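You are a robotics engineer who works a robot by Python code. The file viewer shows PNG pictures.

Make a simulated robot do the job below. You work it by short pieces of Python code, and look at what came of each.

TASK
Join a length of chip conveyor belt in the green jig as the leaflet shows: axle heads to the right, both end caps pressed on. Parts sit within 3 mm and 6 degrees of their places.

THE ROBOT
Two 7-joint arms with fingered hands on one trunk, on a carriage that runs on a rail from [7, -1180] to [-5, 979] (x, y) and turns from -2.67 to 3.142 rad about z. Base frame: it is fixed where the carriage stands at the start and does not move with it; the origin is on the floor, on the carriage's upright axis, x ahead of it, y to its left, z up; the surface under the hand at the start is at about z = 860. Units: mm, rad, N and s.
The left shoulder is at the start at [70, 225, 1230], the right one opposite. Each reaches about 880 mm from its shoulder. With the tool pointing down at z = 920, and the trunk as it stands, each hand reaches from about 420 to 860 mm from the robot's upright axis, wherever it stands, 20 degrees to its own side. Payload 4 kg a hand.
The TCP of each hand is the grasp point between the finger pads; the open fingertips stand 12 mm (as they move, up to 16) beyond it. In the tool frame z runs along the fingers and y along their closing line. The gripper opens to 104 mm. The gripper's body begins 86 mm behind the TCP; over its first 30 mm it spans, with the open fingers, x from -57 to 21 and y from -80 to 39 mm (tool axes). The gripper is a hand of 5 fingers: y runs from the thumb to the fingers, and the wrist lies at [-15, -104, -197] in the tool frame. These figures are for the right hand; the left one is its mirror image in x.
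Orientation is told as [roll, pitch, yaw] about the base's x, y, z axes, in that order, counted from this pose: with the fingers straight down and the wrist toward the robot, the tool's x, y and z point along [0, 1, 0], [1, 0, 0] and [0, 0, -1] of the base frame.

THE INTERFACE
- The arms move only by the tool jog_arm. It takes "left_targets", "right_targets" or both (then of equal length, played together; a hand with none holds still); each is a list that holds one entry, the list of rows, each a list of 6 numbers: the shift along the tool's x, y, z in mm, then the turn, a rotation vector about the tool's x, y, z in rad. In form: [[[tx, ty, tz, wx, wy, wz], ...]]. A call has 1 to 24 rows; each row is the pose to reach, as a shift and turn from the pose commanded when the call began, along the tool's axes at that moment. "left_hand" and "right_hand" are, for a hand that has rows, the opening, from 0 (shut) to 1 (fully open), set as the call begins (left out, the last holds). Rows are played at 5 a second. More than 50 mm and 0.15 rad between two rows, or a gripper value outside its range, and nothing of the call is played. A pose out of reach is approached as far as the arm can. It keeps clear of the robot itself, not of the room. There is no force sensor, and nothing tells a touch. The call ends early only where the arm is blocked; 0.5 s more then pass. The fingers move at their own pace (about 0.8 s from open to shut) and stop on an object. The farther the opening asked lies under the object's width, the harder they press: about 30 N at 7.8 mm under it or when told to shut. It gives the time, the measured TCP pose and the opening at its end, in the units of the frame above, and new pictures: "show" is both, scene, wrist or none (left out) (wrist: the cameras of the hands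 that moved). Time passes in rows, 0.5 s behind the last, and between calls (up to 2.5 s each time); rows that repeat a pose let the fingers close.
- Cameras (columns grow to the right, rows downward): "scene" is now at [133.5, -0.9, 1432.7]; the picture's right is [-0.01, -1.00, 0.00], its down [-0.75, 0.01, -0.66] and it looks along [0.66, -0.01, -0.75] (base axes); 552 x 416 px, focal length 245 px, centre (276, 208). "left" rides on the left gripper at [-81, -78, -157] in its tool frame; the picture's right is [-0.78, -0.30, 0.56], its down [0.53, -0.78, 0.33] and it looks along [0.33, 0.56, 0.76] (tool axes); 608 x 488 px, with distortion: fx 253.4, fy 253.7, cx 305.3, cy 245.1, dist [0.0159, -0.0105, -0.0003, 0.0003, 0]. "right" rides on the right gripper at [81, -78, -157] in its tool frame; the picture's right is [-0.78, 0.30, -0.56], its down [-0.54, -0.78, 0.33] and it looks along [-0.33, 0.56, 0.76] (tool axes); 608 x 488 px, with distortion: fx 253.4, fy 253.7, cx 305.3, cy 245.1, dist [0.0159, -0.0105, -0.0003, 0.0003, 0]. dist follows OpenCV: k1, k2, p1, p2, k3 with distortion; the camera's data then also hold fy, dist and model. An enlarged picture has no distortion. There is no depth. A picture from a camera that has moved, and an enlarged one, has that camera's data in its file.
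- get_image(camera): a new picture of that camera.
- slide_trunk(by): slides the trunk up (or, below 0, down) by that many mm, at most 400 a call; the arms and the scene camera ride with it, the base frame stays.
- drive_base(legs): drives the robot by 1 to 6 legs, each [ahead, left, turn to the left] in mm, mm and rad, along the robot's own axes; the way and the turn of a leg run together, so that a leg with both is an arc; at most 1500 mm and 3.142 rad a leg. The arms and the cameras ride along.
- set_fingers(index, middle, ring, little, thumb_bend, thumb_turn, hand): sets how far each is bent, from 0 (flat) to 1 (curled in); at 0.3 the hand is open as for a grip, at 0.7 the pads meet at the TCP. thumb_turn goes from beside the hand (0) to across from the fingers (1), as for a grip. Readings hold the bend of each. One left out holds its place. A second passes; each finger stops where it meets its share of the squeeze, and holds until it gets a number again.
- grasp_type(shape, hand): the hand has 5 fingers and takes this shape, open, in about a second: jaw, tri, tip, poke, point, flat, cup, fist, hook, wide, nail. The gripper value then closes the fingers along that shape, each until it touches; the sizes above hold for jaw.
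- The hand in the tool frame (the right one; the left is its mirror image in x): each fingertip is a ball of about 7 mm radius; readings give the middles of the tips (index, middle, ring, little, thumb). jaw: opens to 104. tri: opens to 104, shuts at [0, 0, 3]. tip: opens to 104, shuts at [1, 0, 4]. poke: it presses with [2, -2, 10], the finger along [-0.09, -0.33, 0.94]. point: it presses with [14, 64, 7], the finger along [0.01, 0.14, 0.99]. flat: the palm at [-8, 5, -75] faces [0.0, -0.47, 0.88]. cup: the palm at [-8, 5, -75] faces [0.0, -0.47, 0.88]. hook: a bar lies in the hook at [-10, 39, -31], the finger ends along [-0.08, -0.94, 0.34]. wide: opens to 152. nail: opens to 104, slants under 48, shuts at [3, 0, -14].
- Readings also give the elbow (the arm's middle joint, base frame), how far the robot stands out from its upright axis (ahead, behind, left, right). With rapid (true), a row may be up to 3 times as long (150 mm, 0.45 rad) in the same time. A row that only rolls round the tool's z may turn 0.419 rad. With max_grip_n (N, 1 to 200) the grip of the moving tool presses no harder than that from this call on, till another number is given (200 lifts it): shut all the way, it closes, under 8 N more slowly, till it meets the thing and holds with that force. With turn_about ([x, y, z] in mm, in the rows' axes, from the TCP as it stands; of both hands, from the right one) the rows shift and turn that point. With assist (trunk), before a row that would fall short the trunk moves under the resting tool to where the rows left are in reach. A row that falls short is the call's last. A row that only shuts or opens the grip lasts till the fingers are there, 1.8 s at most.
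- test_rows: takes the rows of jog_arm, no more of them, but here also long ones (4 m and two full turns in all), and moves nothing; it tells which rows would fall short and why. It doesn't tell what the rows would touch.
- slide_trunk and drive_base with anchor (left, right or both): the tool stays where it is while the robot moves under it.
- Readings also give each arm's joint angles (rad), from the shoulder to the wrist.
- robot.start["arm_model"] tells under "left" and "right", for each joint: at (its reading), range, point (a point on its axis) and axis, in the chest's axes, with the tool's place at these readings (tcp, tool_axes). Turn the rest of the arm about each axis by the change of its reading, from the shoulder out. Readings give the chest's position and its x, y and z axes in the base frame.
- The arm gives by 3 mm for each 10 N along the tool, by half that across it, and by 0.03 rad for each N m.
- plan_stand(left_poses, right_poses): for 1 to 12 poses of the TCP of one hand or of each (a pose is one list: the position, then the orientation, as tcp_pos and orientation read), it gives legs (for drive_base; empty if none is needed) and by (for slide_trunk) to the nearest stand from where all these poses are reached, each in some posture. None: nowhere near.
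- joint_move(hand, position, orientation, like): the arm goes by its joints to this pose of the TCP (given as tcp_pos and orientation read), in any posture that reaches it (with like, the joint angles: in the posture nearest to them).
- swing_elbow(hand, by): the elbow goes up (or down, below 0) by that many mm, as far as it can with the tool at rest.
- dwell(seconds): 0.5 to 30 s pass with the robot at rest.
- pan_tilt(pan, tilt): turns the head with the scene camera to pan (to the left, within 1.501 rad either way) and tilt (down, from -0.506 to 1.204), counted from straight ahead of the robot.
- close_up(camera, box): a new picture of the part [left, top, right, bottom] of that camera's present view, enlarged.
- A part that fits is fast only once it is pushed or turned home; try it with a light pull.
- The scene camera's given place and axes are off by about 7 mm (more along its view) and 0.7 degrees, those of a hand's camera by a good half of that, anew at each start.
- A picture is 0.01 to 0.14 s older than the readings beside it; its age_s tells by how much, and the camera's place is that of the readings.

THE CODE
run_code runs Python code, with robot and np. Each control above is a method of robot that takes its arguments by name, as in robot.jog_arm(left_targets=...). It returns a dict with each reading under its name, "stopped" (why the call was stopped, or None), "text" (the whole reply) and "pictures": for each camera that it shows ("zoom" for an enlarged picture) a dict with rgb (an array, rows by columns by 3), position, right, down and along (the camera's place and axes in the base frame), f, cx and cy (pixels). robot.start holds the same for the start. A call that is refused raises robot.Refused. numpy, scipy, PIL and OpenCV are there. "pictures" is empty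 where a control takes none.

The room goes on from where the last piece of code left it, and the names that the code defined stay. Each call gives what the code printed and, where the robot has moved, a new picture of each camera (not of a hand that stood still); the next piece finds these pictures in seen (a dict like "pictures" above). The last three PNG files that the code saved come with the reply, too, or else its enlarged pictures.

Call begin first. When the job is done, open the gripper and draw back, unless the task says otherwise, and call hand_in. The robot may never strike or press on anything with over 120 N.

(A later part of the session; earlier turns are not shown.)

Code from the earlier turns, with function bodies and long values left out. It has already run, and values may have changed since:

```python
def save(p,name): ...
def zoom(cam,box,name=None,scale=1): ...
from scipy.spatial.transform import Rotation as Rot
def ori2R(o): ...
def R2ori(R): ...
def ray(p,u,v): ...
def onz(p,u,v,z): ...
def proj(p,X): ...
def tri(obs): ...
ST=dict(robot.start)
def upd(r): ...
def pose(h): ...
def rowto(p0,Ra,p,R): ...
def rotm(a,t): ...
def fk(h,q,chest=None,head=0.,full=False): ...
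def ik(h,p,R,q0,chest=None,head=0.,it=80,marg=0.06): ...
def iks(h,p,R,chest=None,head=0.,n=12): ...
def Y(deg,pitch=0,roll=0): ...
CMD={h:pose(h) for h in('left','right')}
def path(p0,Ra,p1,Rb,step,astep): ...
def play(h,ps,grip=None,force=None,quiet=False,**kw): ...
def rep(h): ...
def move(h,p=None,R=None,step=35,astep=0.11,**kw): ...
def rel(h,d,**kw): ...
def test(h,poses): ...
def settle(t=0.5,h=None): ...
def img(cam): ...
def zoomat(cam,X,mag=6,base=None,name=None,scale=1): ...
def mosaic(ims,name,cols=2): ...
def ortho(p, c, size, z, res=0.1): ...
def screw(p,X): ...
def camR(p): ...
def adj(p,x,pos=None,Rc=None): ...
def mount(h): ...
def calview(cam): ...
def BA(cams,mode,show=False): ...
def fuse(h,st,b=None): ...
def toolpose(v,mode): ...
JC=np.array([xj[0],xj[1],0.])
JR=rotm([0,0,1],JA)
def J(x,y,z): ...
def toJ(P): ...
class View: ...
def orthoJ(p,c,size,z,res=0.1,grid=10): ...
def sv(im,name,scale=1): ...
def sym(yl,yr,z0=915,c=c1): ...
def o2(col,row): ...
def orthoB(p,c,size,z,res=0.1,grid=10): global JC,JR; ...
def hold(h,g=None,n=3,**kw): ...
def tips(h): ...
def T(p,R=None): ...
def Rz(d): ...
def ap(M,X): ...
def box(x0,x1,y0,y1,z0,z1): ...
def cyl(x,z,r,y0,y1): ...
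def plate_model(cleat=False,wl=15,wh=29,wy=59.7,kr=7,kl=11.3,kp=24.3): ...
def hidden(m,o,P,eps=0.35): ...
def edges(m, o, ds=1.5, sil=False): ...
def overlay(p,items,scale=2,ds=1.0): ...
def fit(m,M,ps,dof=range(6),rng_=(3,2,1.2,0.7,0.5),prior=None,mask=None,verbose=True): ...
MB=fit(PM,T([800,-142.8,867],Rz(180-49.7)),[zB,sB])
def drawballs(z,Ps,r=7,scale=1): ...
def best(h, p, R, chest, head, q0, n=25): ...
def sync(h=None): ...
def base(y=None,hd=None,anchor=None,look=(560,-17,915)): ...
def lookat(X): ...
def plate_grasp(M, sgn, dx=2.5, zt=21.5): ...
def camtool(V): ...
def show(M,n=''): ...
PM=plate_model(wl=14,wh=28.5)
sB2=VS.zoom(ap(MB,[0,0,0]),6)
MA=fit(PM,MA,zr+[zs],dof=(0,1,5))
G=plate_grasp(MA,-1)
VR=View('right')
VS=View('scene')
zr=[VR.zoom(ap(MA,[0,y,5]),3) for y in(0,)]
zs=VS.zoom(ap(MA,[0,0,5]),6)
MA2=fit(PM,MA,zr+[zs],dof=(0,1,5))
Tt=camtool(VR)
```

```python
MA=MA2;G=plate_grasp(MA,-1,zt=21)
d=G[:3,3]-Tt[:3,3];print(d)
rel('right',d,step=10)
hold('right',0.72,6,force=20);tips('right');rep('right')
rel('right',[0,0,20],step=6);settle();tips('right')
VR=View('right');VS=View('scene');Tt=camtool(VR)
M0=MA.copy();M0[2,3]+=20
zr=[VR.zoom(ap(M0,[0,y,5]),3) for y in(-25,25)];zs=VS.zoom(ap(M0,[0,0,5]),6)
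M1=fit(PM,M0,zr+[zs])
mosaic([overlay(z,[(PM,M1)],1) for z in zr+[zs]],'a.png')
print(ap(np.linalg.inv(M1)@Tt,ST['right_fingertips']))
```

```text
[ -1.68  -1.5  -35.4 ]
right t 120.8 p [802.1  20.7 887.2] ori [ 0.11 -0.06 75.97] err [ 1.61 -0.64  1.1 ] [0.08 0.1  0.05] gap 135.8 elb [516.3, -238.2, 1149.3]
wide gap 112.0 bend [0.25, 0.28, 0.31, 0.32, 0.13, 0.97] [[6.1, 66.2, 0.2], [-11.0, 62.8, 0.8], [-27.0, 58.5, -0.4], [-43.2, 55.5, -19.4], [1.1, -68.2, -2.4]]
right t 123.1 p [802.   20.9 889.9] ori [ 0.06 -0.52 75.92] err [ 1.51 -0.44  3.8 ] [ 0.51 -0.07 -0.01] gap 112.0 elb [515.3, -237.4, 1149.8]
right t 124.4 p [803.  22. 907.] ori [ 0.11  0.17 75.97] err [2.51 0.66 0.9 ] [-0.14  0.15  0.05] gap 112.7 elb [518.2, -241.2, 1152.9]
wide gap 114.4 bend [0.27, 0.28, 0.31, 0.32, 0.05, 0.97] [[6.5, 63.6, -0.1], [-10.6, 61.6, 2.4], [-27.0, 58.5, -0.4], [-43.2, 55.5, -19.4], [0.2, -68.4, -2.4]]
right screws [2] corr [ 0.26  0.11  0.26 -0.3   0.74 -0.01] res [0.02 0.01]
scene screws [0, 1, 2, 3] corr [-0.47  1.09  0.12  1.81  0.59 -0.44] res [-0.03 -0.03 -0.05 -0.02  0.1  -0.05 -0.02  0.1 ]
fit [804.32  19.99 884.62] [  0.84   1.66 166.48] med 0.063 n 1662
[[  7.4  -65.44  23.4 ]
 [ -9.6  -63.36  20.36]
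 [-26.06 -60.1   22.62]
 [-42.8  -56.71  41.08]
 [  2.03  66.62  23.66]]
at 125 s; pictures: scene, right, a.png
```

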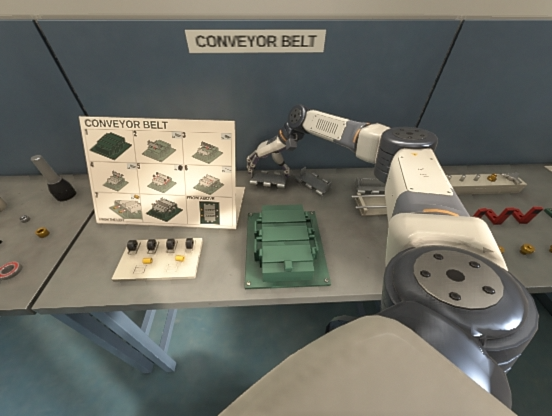

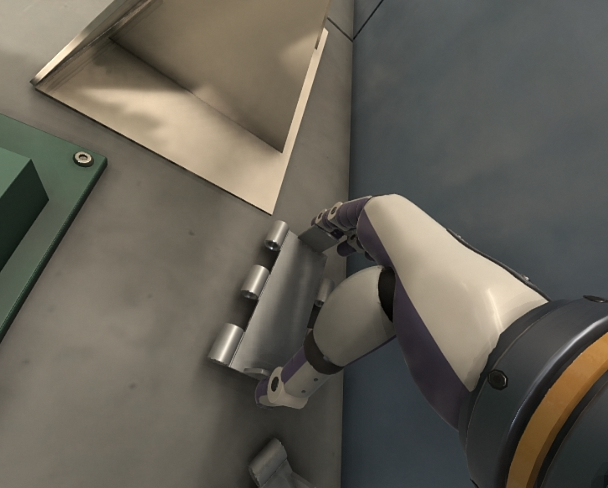

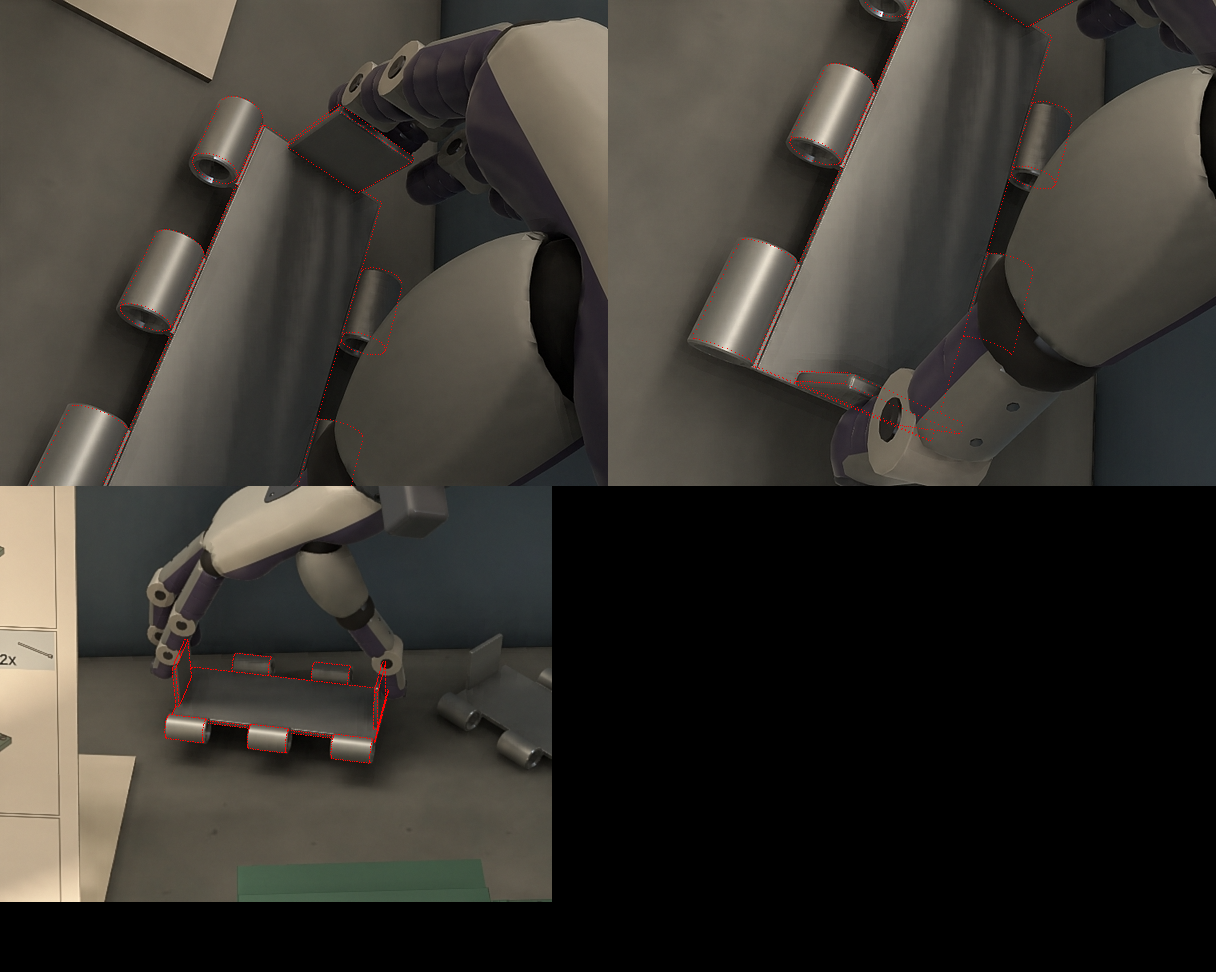

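```python
HP=np.linalg.inv(Tt)@M1;show(HP,'in hand')
def inhand(h,HP,model=None,name=None,mag=3,pts=([0,-25,5],[0,25,5]),**kw):
    model=model or PM
    V=View(h,False);Tt=camtool(V);M0=Tt@HP
    zr=[V.zoom(ap(M0,q),mag) for q in pts];M1=fit(model,M0,zr,verbose=False,**kw);H=np.linalg.inv(Tt)@M1;show(H,'in hand')
    if name: mosaic([overlay(z,[(model,M1)],1) for z in zr],name)
    return H
HP=inhand('right',HP);settle(4);HP=inhand('right',HP);tips('right')
rel('right',[-10,-10,50],step=12);HP=inhand('right',HP,name='a.png');tips('right')
```

```text
in hand [-2.07 -2.11 22.13] [-179.18   -1.72   -0.43]
in hand [-1.82 -2.81 21.83] [-178.65   -0.32   -0.25]
in hand [-3.15 -0.78 25.37] [178.9   -5.92  -0.36]
wide gap 104.5 bend [0.3, 0.28, 0.28, 0.27, 0.27, 0.97] [[4.7, 57.9, 2.8], [-11.2, 61.3, 3.1], [-27.0, 63.1, -2.0], [-43.7, 60.2, -20.9], [-0.3, -62.3, 0.9]]
right t 130.4 p [791.5  10.4 957.4] ori [ 0.06  0.06 75.97] err [ 1.01 -0.94  1.3 ] [-0.04  0.07  0.05] gap 104.5 elb [508.8, -265.2, 1173.6]
in hand [-2.41 -0.73 22.73] [178.66  -5.47   0.15]
wide gap 104.5 bend [0.3, 0.28, 0.28, 0.27, 0.27, 0.97] [[4.7, 57.9, 2.8], [-11.2, 61.3, 3.1], [-27.0, 63.1, -2.0], [-43.7, 60.2, -20.9], [-0.3, -62.3, 0.9]]
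at 130 s; pictures: scene, right, a.png
```

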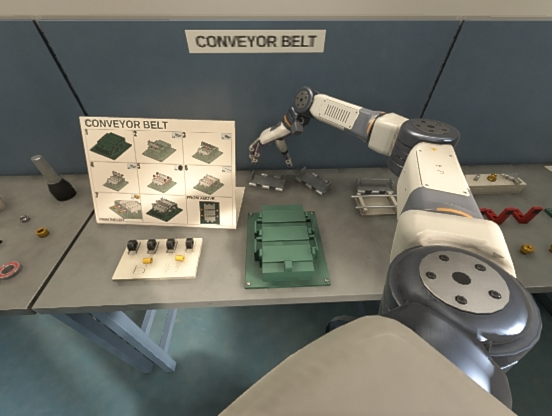

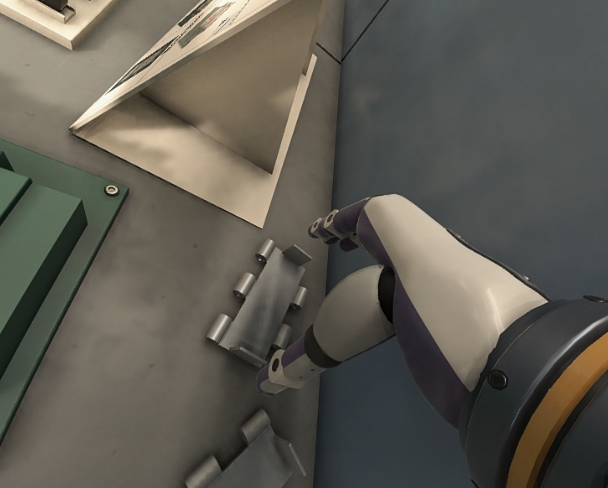

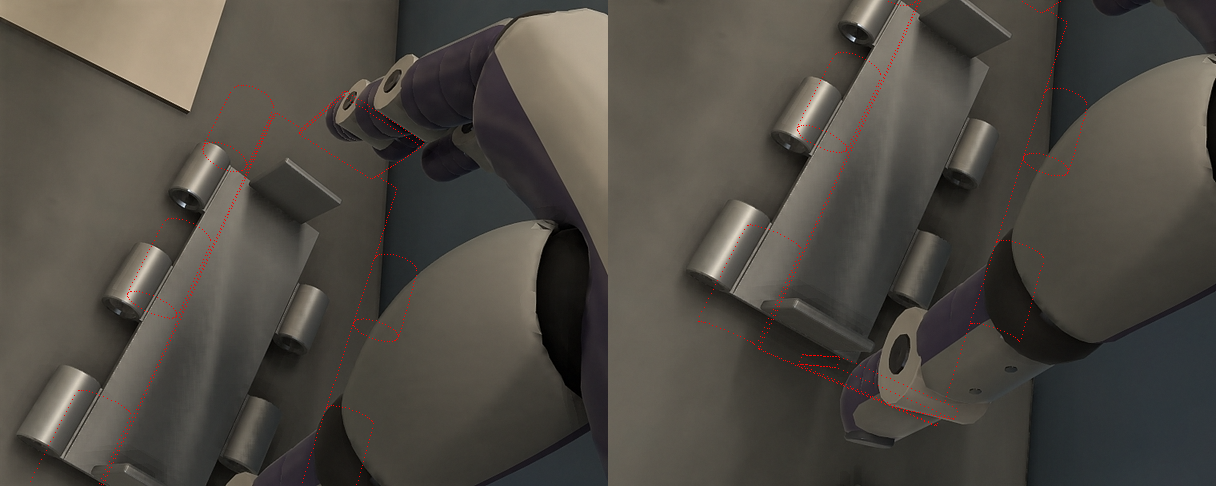

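```python
def locate(M,model=None,cams=('right','scene'),dof=(0,1,5),name='a.png',wide=False,mag=dict(right=3,left=3,scene=6),verbose=False):
    model=model or PM;ps=[];Vs={}
    for c in cams:
        V=View(c,verbose=verbose);Vs[c]=V;ps.append(V.zoom(ap(M,[0,0,5]),mag[c]))
    if wide: M=fit(model,M,ps,dof=dof,rng_=(8,6,4,3),verbose=False)
    M=fit(model,M,ps,dof=dof)
    if name: mosaic([overlay(z,[(model,M)],1) for z in ps],name)
    return M,Vs
MA,Vs=locate(MA,wide=True)
```

```text
fit [806.9   22.46 867.  ] [  0.     0.   161.55] med 0.101 n 1340
at 130 s; pictures: a.png
```

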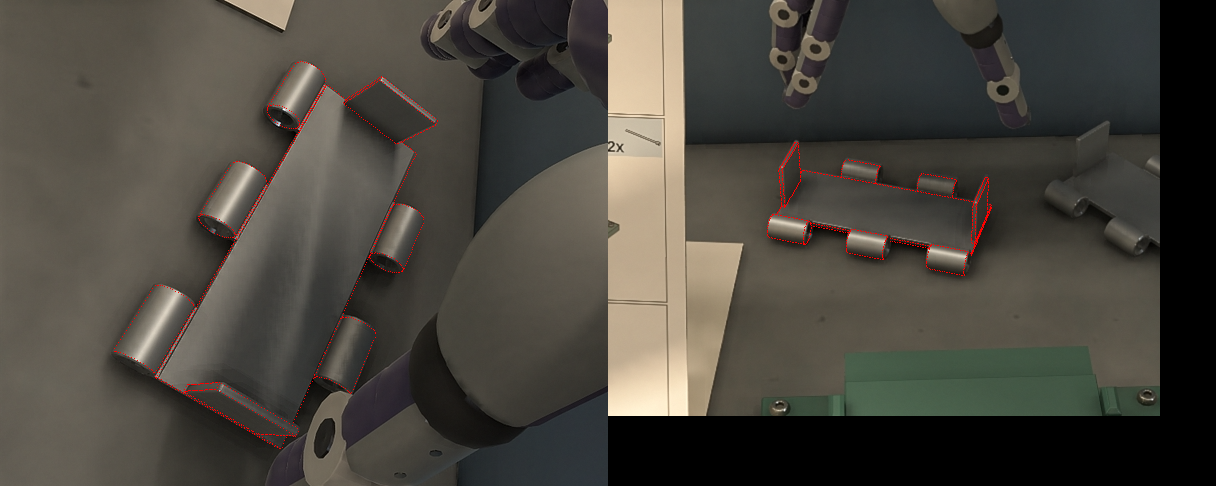

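```python
def servo_to(h,G,above=30,step=20):
    move(h,G[:3,3]+[0,0,above],G[:3,:3],step=step,quiet=True);settle()
    p,R=fuse(h,ST,img(h));d=G[:3,3]-p;return d
hold('right',0.9)
G=plate_grasp(MA,-1,zt=15)
d=servo_to('right',G,42);print(d);rel('right',d,step=10)
hold('right',0.72,8,force=10);tips('right');rep('right')
HP=np.linalg.inv(G)@MA
HP=inhand('right',HP)
rel('right',[0,0,6],step=3)
for k in range(6):
    HP=inhand('right',HP);tips('right');settle(1.5)
VS=View('scene',False);sv(VS.zoom(ap(MA,[0,0,25]),6),'a.png',2)
```

```text
[ -0.85   0.03 -41.7 ]
right t 134.4 p [804.9  23.3 880.7] ori [ 0.17  0.   71.73] err [1.22 0.01 0.4 ] [0.05 0.16 0.18] gap 137.0 elb [515.3, -239.6, 1150.3]
wide gap 117.4 bend [0.25, 0.26, 0.29, 0.27, 0.13, 0.97] [[6.3, 67.8, -2.2], [-11.2, 66.2, -0.1], [-26.4, 61.9, -1.6], [-42.9, 58.5, -20.0], [0.4, -66.2, -1.2]]
right t 136.9 p [805.4  22.8 882.3] ori [ 0.11 -0.17 71.51] err [ 1.72 -0.49  2.  ] [ 0.2   0.05 -0.05] gap 117.4 elb [515.3, -239.6, 1150.3]
in hand [-0.87  0.25 12.59] [-177.82    0.28    0.48]
right t 137.8 p [806.1  23.2 886.2] ori [ 0.11 -0.06 71.73] err [ 2.42 -0.09 -0.1 ] [0.09 0.09 0.18] gap 117.4 elb [515.9, -235.4, 1146.4]
in hand [-1.75  0.89 15.71] [-179.4    -0.15    0.04]
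wide gap 117.4 bend [0.26, 0.26, 0.29, 0.27, 0.12, 0.97] [[6.8, 67.0, -2.3], [-11.2, 66.2, -0.1], [-26.4, 61.9, -1.6], [-42.9, 58.5, -20.0], [0.4, -66.2, -1.2]]
in hand [-1.58  0.72 15.81] [-179.55   -0.23    0.25]
wide gap 117.3 bend [0.26, 0.27, 0.29, 0.27, 0.12, 0.97] [[6.8, 67.0, -2.3], [-11.2, 66.2, -0.1], [-26.4, 61.9, -1.6], [-42.9, 58.5, -20.0], [-0.6, -67.2, -1.7]]
in hand [-1.07  0.55 16.01] [-179.3     0.89    0.51]
wide gap 116.7 bend [0.26, 0.27, 0.29, 0.27, 0.12, 0.97] [[6.8, 67.0, -2.3], [-11.3, 64.7, 1.4], [-26.4, 61.9, -1.6], [-42.9, 58.5, -20.0], [-0.6, -67.2, -1.7]]
in hand [-1.04  0.48 16.02] [-179.41    0.95    0.46]
wide gap 116.7 bend [0.26, 0.27, 0.29, 0.27, 0.12, 0.97] [[6.8, 67.0, -2.3], [-11.3, 64.7, 1.4], [-26.4, 61.9, -1.6], [-42.9, 58.5, -20.0], [-0.6, -67.2, -1.7]]
in hand [-1.65  0.18 16.37] [-179.13   -0.56    0.28]
wide gap 115.1 bend [0.25, 0.27, 0.29, 0.27, 0.12, 0.97] [[7.4, 66.7, -2.4], [-11.3, 64.7, 1.4], [-26.4, 61.9, -1.6], [-42.9, 58.5, -20.0], [-0.6, -67.2, -1.7]]
in hand [-1.67  0.28 16.44] [-179.04   -0.63    0.32]
wide gap 115.1 bend [0.25, 0.27, 0.29, 0.27, 0.12, 0.97] [[7.4, 66.7, -2.4], [-11.3, 64.7, 1.4], [-26.4, 61.9, -1.6], [-42.9, 58.5, -20.0], [-0.6, -67.2, -1.7]]
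at 147 s; pictures: scene, right, a.png
```

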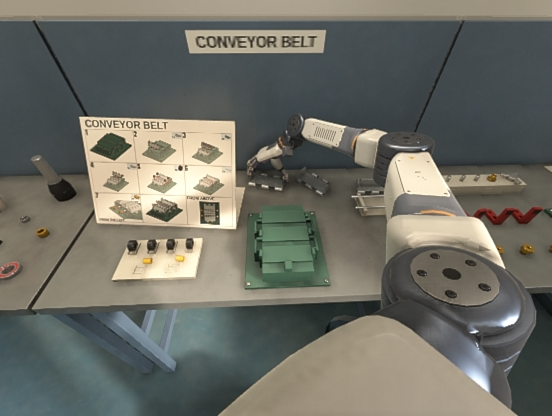

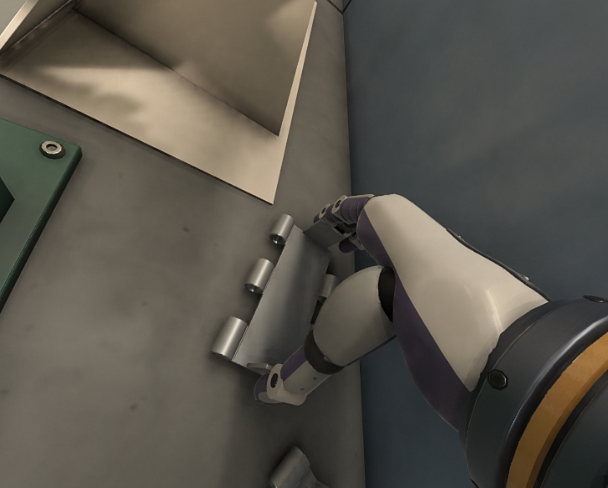

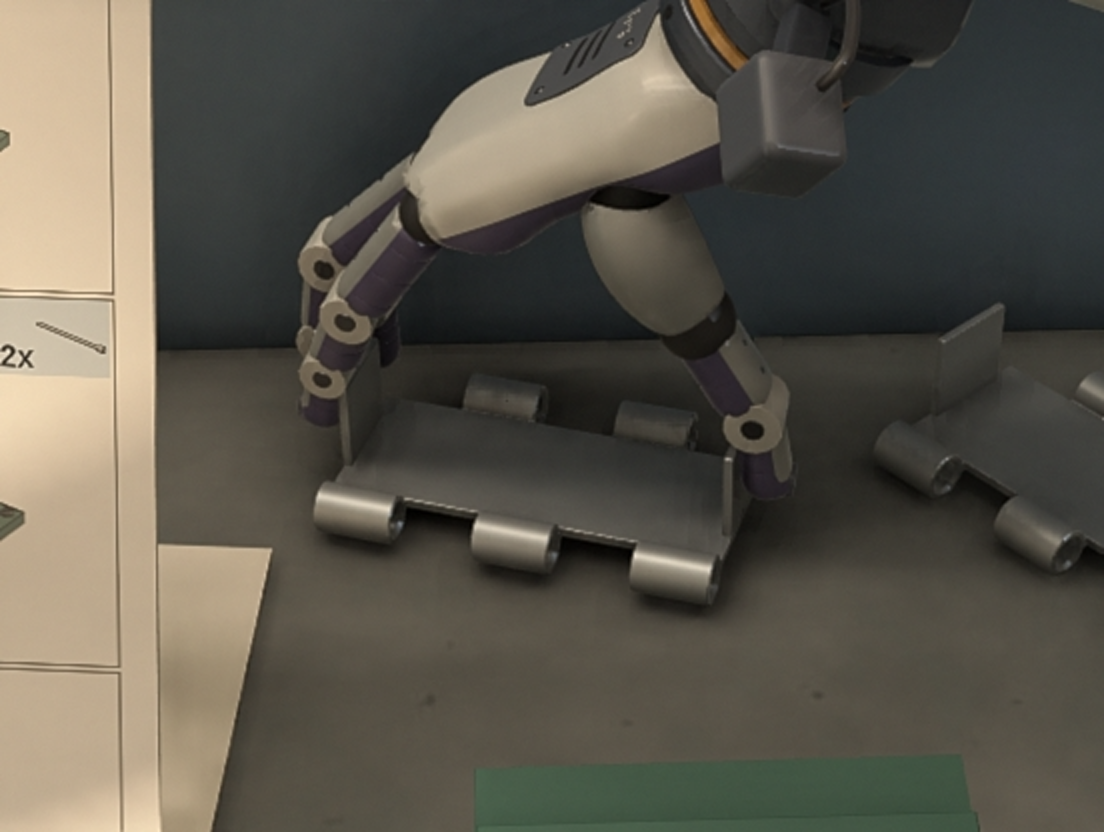

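```python
rel('right',[0,0,3],step=3)
for k in range(7):
    HP=inhand('right',HP);print(ST['clock'],ST['right_tcp_pos'],ST['right_finger_gap']);settle(3)
HP=inhand('right',HP,name='a.png');tips('right')
```

```text
right t 147.4 p [805.6  24.2 890. ] ori [ 0.11 -0.06 71.73] err [1.92 0.91 0.7 ] [0.09 0.09 0.18] gap 116.6 elb [517.3, -239.5, 1147.4]
in hand [-0.94  0.24 16.32] [-179.27    1.25    0.54]
147.4 [805.6, 24.2, 890.0] 116.6
in hand [-1.08  0.35 16.14] [-179.38    0.59    0.67]
150.4 [806.1, 24.1, 889.5] 117.0
in hand [-1.    0.47 16.05] [-179.19    0.97    0.19]
153.4 [806.1, 24.1, 889.5] 117.1
in hand [-1.21  0.49 16.06] [-179.24    0.59    0.53]
156.4 [806.1, 24.1, 889.5] 117.1
in hand [-1.46  0.55 16.07] [-179.17    0.87   -0.18]
159.4 [806.1, 24.1, 889.5] 116.9
in hand [-1.09  0.5  16.12] [-179.27    0.54    0.68]
162.4 [806.1, 24.1, 889.5] 117.4
in hand [-1.49  0.51 16.07] [-179.14    0.76   -0.15]
165.4 [806.1, 24.1, 889.5] 116.7
in hand [-0.98  0.49 16.03] [-179.27    0.63    0.64]
wide gap 117.4 bend [0.27, 0.27, 0.29, 0.27, 0.12, 0.97] [[5.5, 66.3, -1.9], [-10.8, 65.4, 0.9], [-26.4, 61.9, -1.6], [-42.9, 58.5, -20.0], [0.8, -67.3, -1.3]]
at 168 s; pictures: scene, right, a.png
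```

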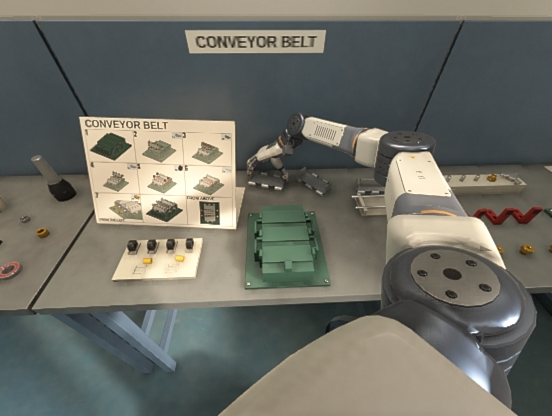

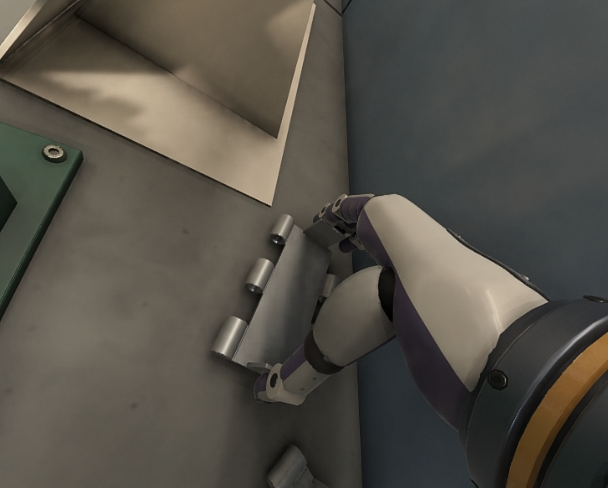

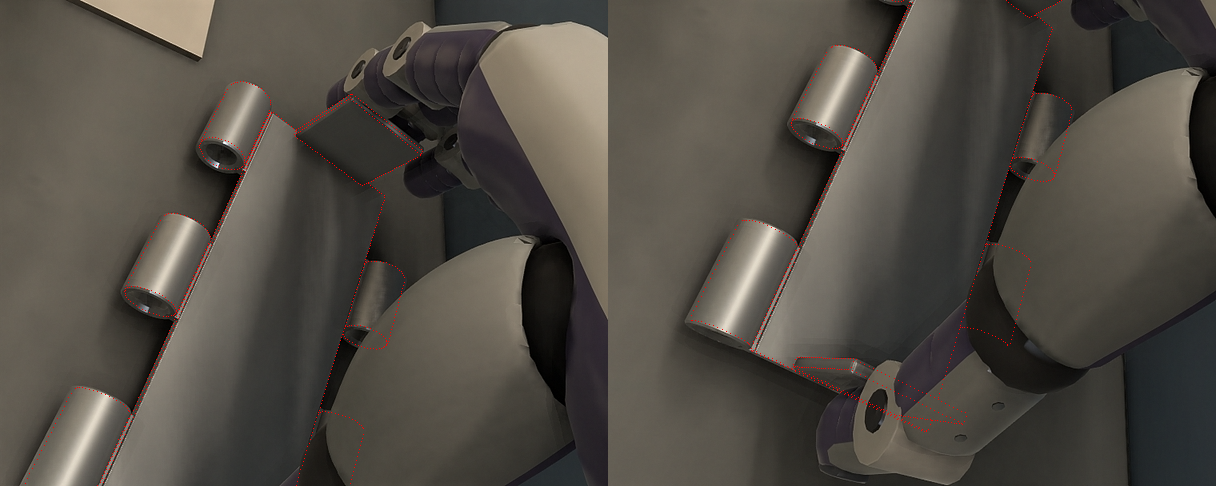

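```python
move('right',[790,0,925],step=12,quiet=True)
move('right',[720,-40,965],Y(55),step=20,astep=0.07,quiet=True)
HP=inhand('right',HP)
move('right',[580,-40,965],Y(5),step=20,astep=0.07)
HP=inhand('right',HP)
base(None,0,anchor='right',look=(520,-17,915));rep('right')
HP=inhand('right',HP,name='a.png');print(ST['right_joint angles'])
```

```text
in hand [-1.42  0.63 16.27] [-179.42    0.78    0.23]
right t 174.2 p [581.1 -38.9 966.2] ori [0.06 0.   5.33] err [1.1 1.1 1.2] [0.06 0.01 0.33] gap 117.3 elb [428.4, -377.2, 1197.7]
in hand [-1.64  0.75 16.91] [-179.61    0.71    0.06]
base None [-0.4, 1.8, -0.019] []
right t 182.7 p [581.  -47.7 965.1] ori [0.06 0.34 4.41] err [ 0.43 -0.26 -0.11] [-0.    0.    0.07] gap 117.3 elb [372.7, -369.8, 1160.4]
in hand [-1.34  0.67 16.69] [-179.34    0.7     0.37]
[1.433, 0.485, -1.518, 1.799, 0.841, -1.375, 1.274]
at 183 s; pictures: scene, right, left, a.png
```

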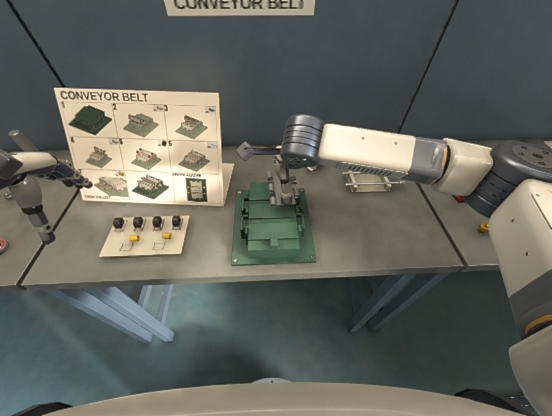

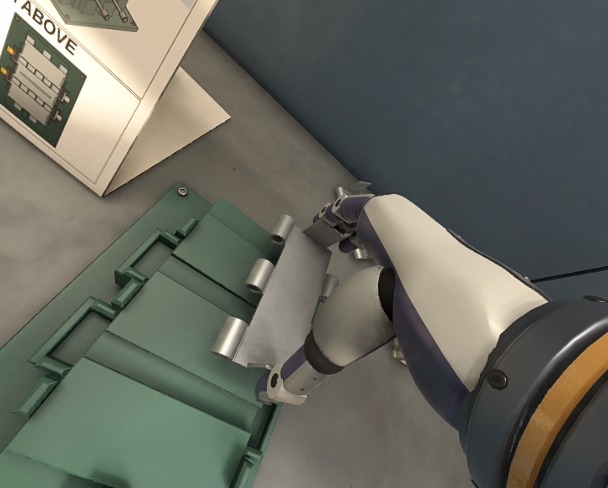

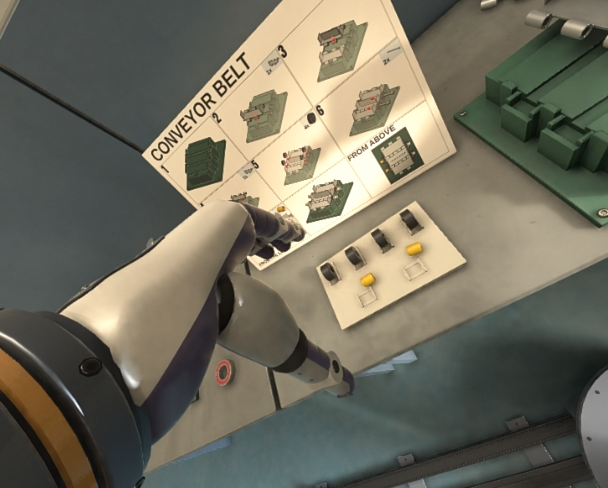

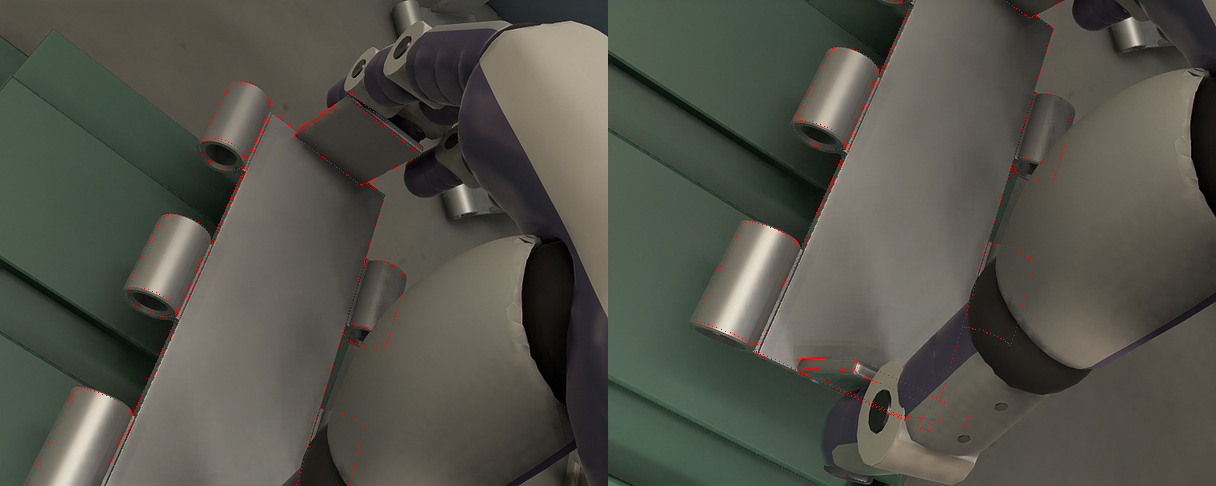

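```python
JM=[box(-112,112,-60.2,60.2,868,912.2)]+[box(x-23.45,x+23.45,-60.2,60.2,912.2,917.9) for x in(-63,0,63)]
TJ=T(JC,JR)
def TP(x,y=0,z=919): return T(J(x,y,z),JR)
move('right',[530,-17,965],Y(-45),step=20,astep=0.07,quiet=True)
base(240,-10,anchor='right',look=(500,-17,915));rep('right')
HP=inhand('right',HP)
Gp=TP(-63,0,919+22)@np.linalg.inv(HP);print(Gp[:3,3],np.degrees(R2ori(Gp[:3,:3])))
test('right',[(Gp[:3,3],Gp[:3,:3]),(Gp[:3,3]-[0,0,22],Gp[:3,:3])])
```

```text
base None [-3.8, 231.9, -0.164] []
right t 194.1 p [530.3 -16.2 964.5] ori [  0.    -0.17 -45.03] err [ 0.35 -0.39 -0.29] [-0.04 -0.02 -0.15] gap 117.3 elb [285.8, -227.6, 1190.6]
in hand [-2.31  1.44 18.18] [-179.75    1.28   -0.24]
[467.59 -15.88 959.11] [ -1.28  -0.26 -89.8 ]
every row is in reach
right fingertips at the last pose, as now bent (base frame): [[473.0, -82.0, 940.0], [456.0, -81.0, 937.0], [440.0, -78.0, 939.0], [424.0, -75.0, 959.0], [467.0, 50.0, 939.0]]
at 194 s; pictures: scene, right, left, 496_zoom.png, 497_zoom.png
```

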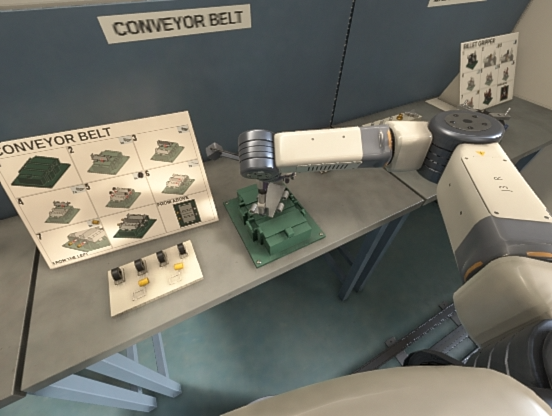

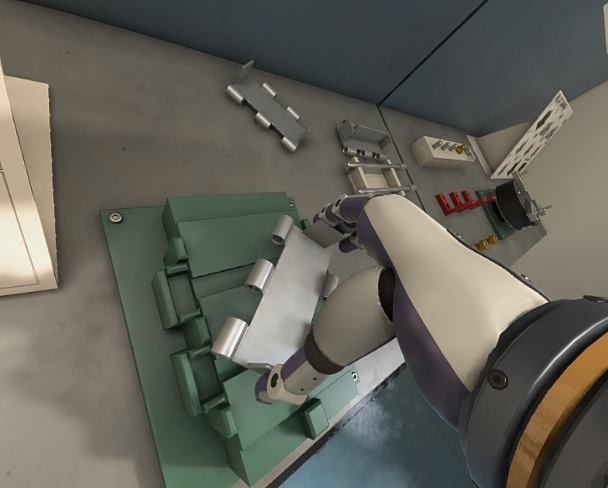

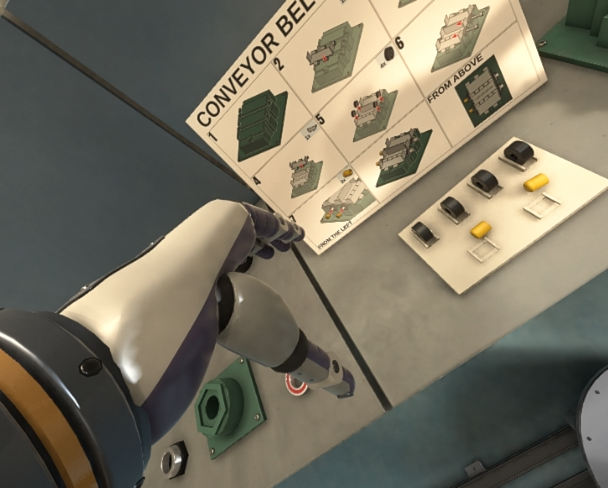

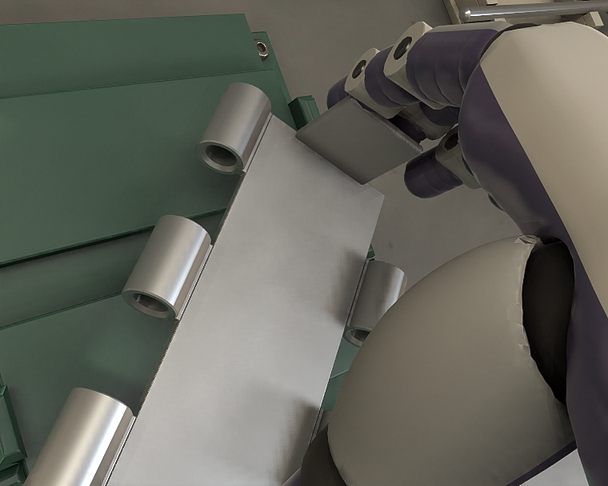

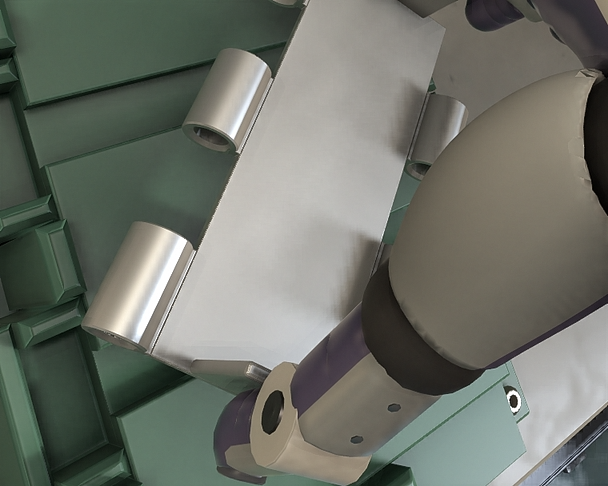

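```python
def showJ(M,n=''):
    A=np.linalg.inv(TJ)@M;print(n,'in jig',A[:3,3],np.degrees(Rot.from_matrix(A[:3,:3]).as_euler('xyz')))
def measure_held(h,HP,model=None,cams=('right','scene'),name='a.png',extra=()):
    model=model or PM;Vs={c:View(c) for c in cams};Tt=camtool(Vs[h]);M0=Tt@HP;ps=[]
    for c,V in Vs.items():
        if c=='scene': ps.append(V.zoom(ap(M0,[0,0,0]),6))
        elif c==h: ps+=[V.zoom(ap(M0,[0,y,0]),3) for y in(-25,25)]
        else: ps.append(V.zoom(ap(M0,[0,0,0]),3.5))
    M=fit(model,M0,ps,verbose=False);showJ(M)
    if name: mosaic([overlay(z,[(model,M),(JM,TJ)]+list(extra),1) for z in ps],name)
    return M,np.linalg.inv(Tt)@M,Vs
move('right',Gp[:3,3]+[0,0,4],Gp[:3,:3],step=20,astep=0.07,quiet=True)
rel('right',[0,0,-6]);settle()
M,HP,Vs=measure_held('right',HP);show(HP)
```

```text
right t 198.2 p [466.1 -16.7 958.5] ori [ -1.15  -0.29 -89.95] err [-1.49 -0.82  1.39] [-0.03 -0.13 -0.16] gap 117.3 elb [314.6, -187.3, 1233.9]
right screws [1, 3] corr [-0.06  0.06  0.24 -0.72  0.52  1.5 ] res [ 0.04  0.   -0.04  0.  ]
scene screws [0, 2, 3] corr [0.62 0.89 0.62 1.43 0.11 0.48] res [-0.06 -0.02  0.02 -0.05  0.04  0.07]
 in jig [-63.74   0.92 941.33] [ 0.35 -0.23 -0.05]
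 [-1.61  0.34 16.87] [-179.37    1.41   -0.23]
at 199 s; pictures: scene, right, a.png
```

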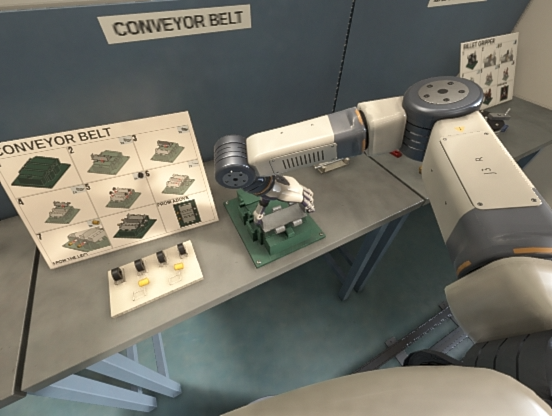

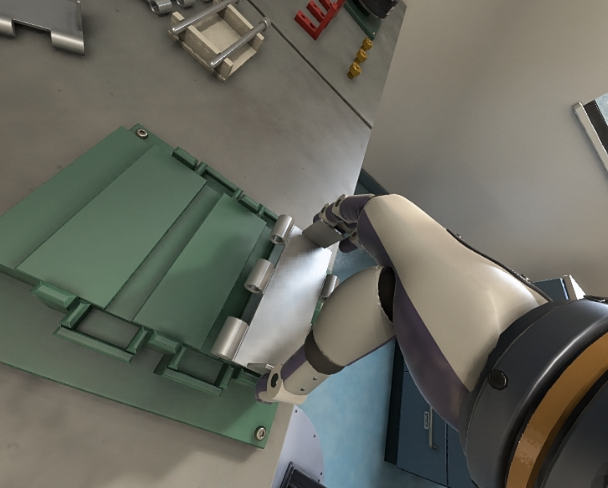

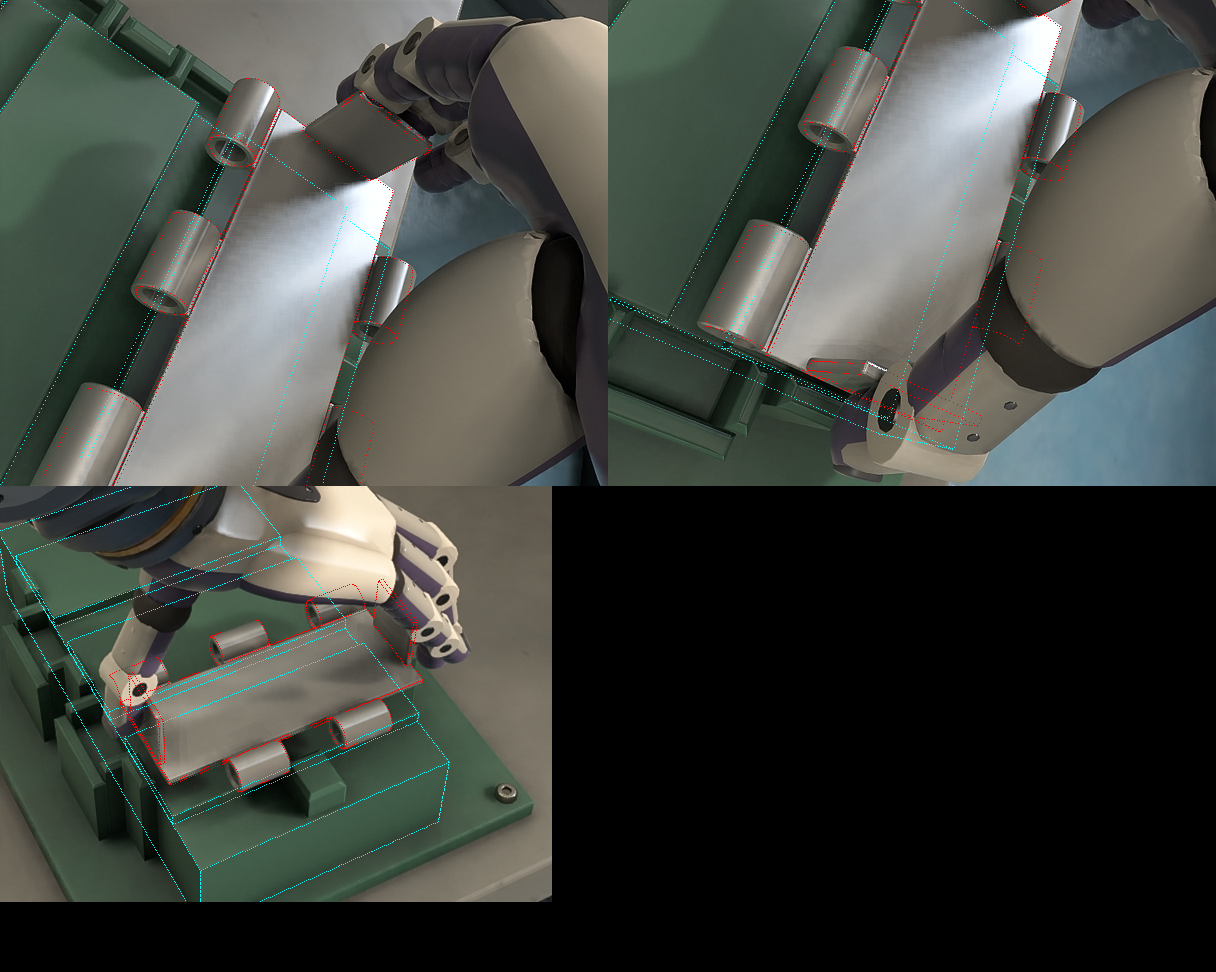

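```python
def correct(h,M,Mt,rot=True,step=5,gain=1.,**kw):
    # move the tool so that the held part goes from M to Mt
    Tc=T(*CMD[h])
    if rot: Tn=Mt@np.linalg.inv(M)@Tc
    else: Tn=T(Tc[:3,3]+gain*(Mt[:3,3]-M[:3,3]),Tc[:3,:3])
    return move(h,Tn[:3,3],Tn[:3,:3],step=step,**kw)
correct('right',M,TP(-63,0,929),quiet=True);settle()
M,HP,Vs=measure_held('right',HP)
```

```text
right screws [1, 3] corr [ 0.17  0.39  0.03 -1.2   0.57 -0.16] res [0.01 0.01 0.   0.01]
scene screws [0, 2, 3] corr [ 0.61  0.07  0.63  0.41 -0.02  0.6 ] res [-0.02  0.02 -0.   -0.01  0.03 -0.  ]
 in jig [-63.28   0.08 927.56] [-0.03  0.33 -0.14]
at 200 s; pictures: scene, right, a.png
```

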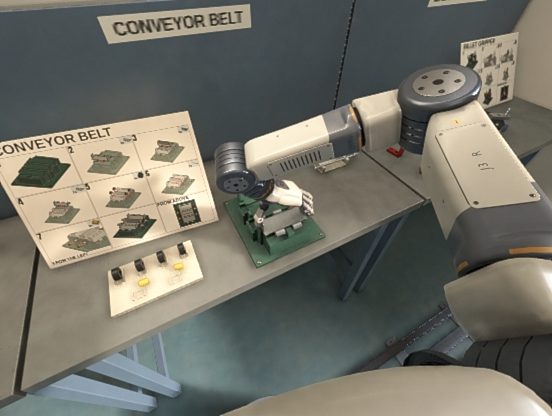

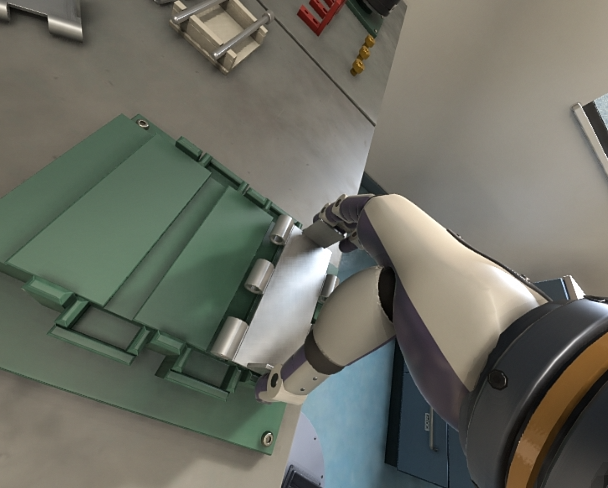

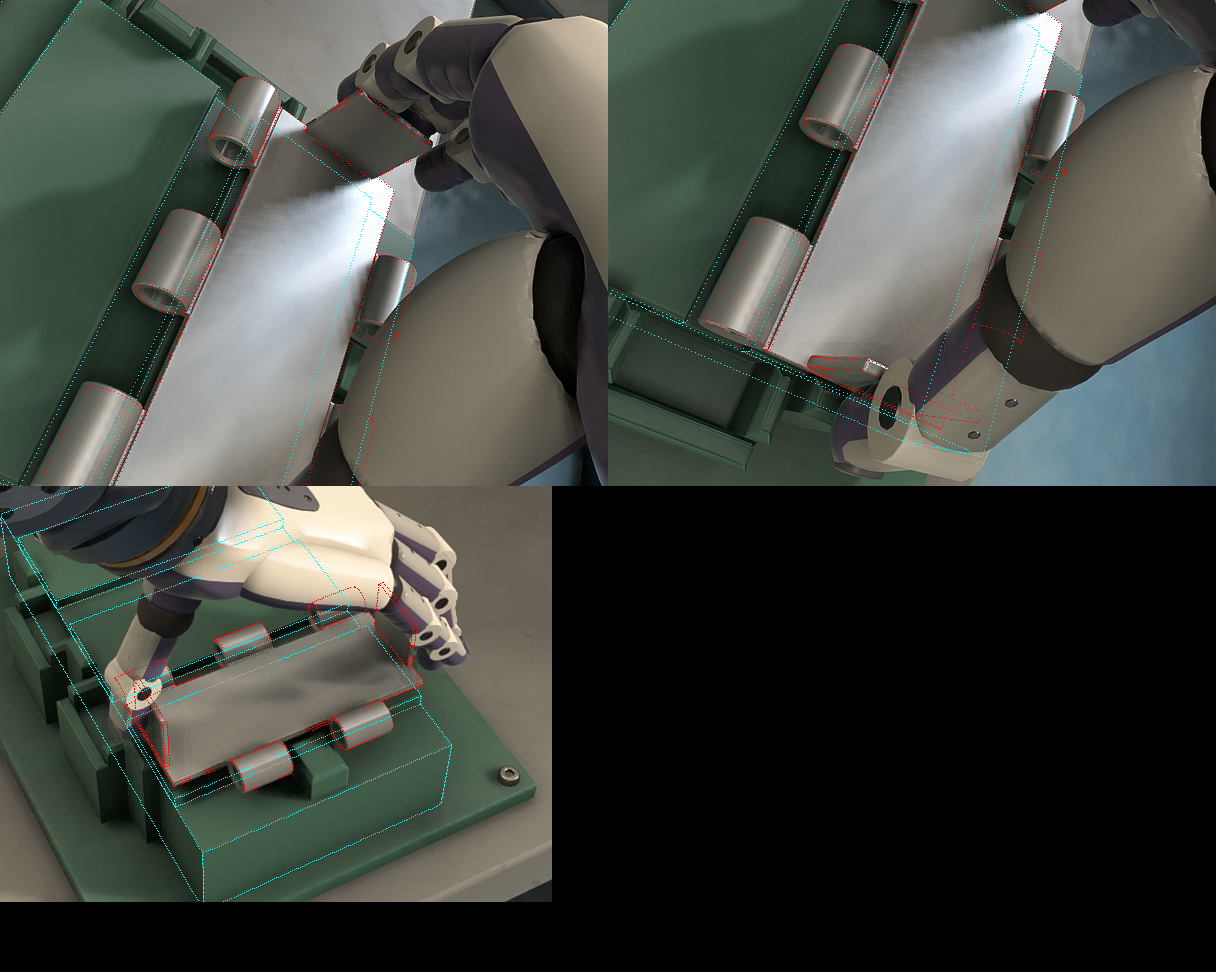

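```python
correct('right',M,TP(-63,0,919.3),rot=False,step=2,quiet=True);settle()
M,HP,Vs=measure_held('right',HP);show(HP);tips('right')
```

```text
right screws [1, 3] corr [ 0.37  0.2   0.19 -0.89  1.16  0.53] res [ 0.03  0.   -0.01  0.01]
scene screws [0, 2, 3] corr [ 0.69  0.17  0.51  0.36 -0.01  0.6 ] res [-0.02  0.02 -0.01 -0.01  0.03 -0.  ]
 in jig [-62.19  -0.07 920.7 ] [ 0.25 -0.55  0.29]
 [-1.03  0.56 16.84] [-179.14    2.08   -0.48]
wide gap 117.3 bend [0.27, 0.27, 0.29, 0.27, 0.13, 0.97] [[6.0, 66.5, -2.5], [-10.7, 64.5, 0.5], [-26.4, 61.9, -1.6], [-42.9, 58.5, -20.0], [-0.3, -65.4, -2.3]]
at 202 s; pictures: scene, right, a.png
```

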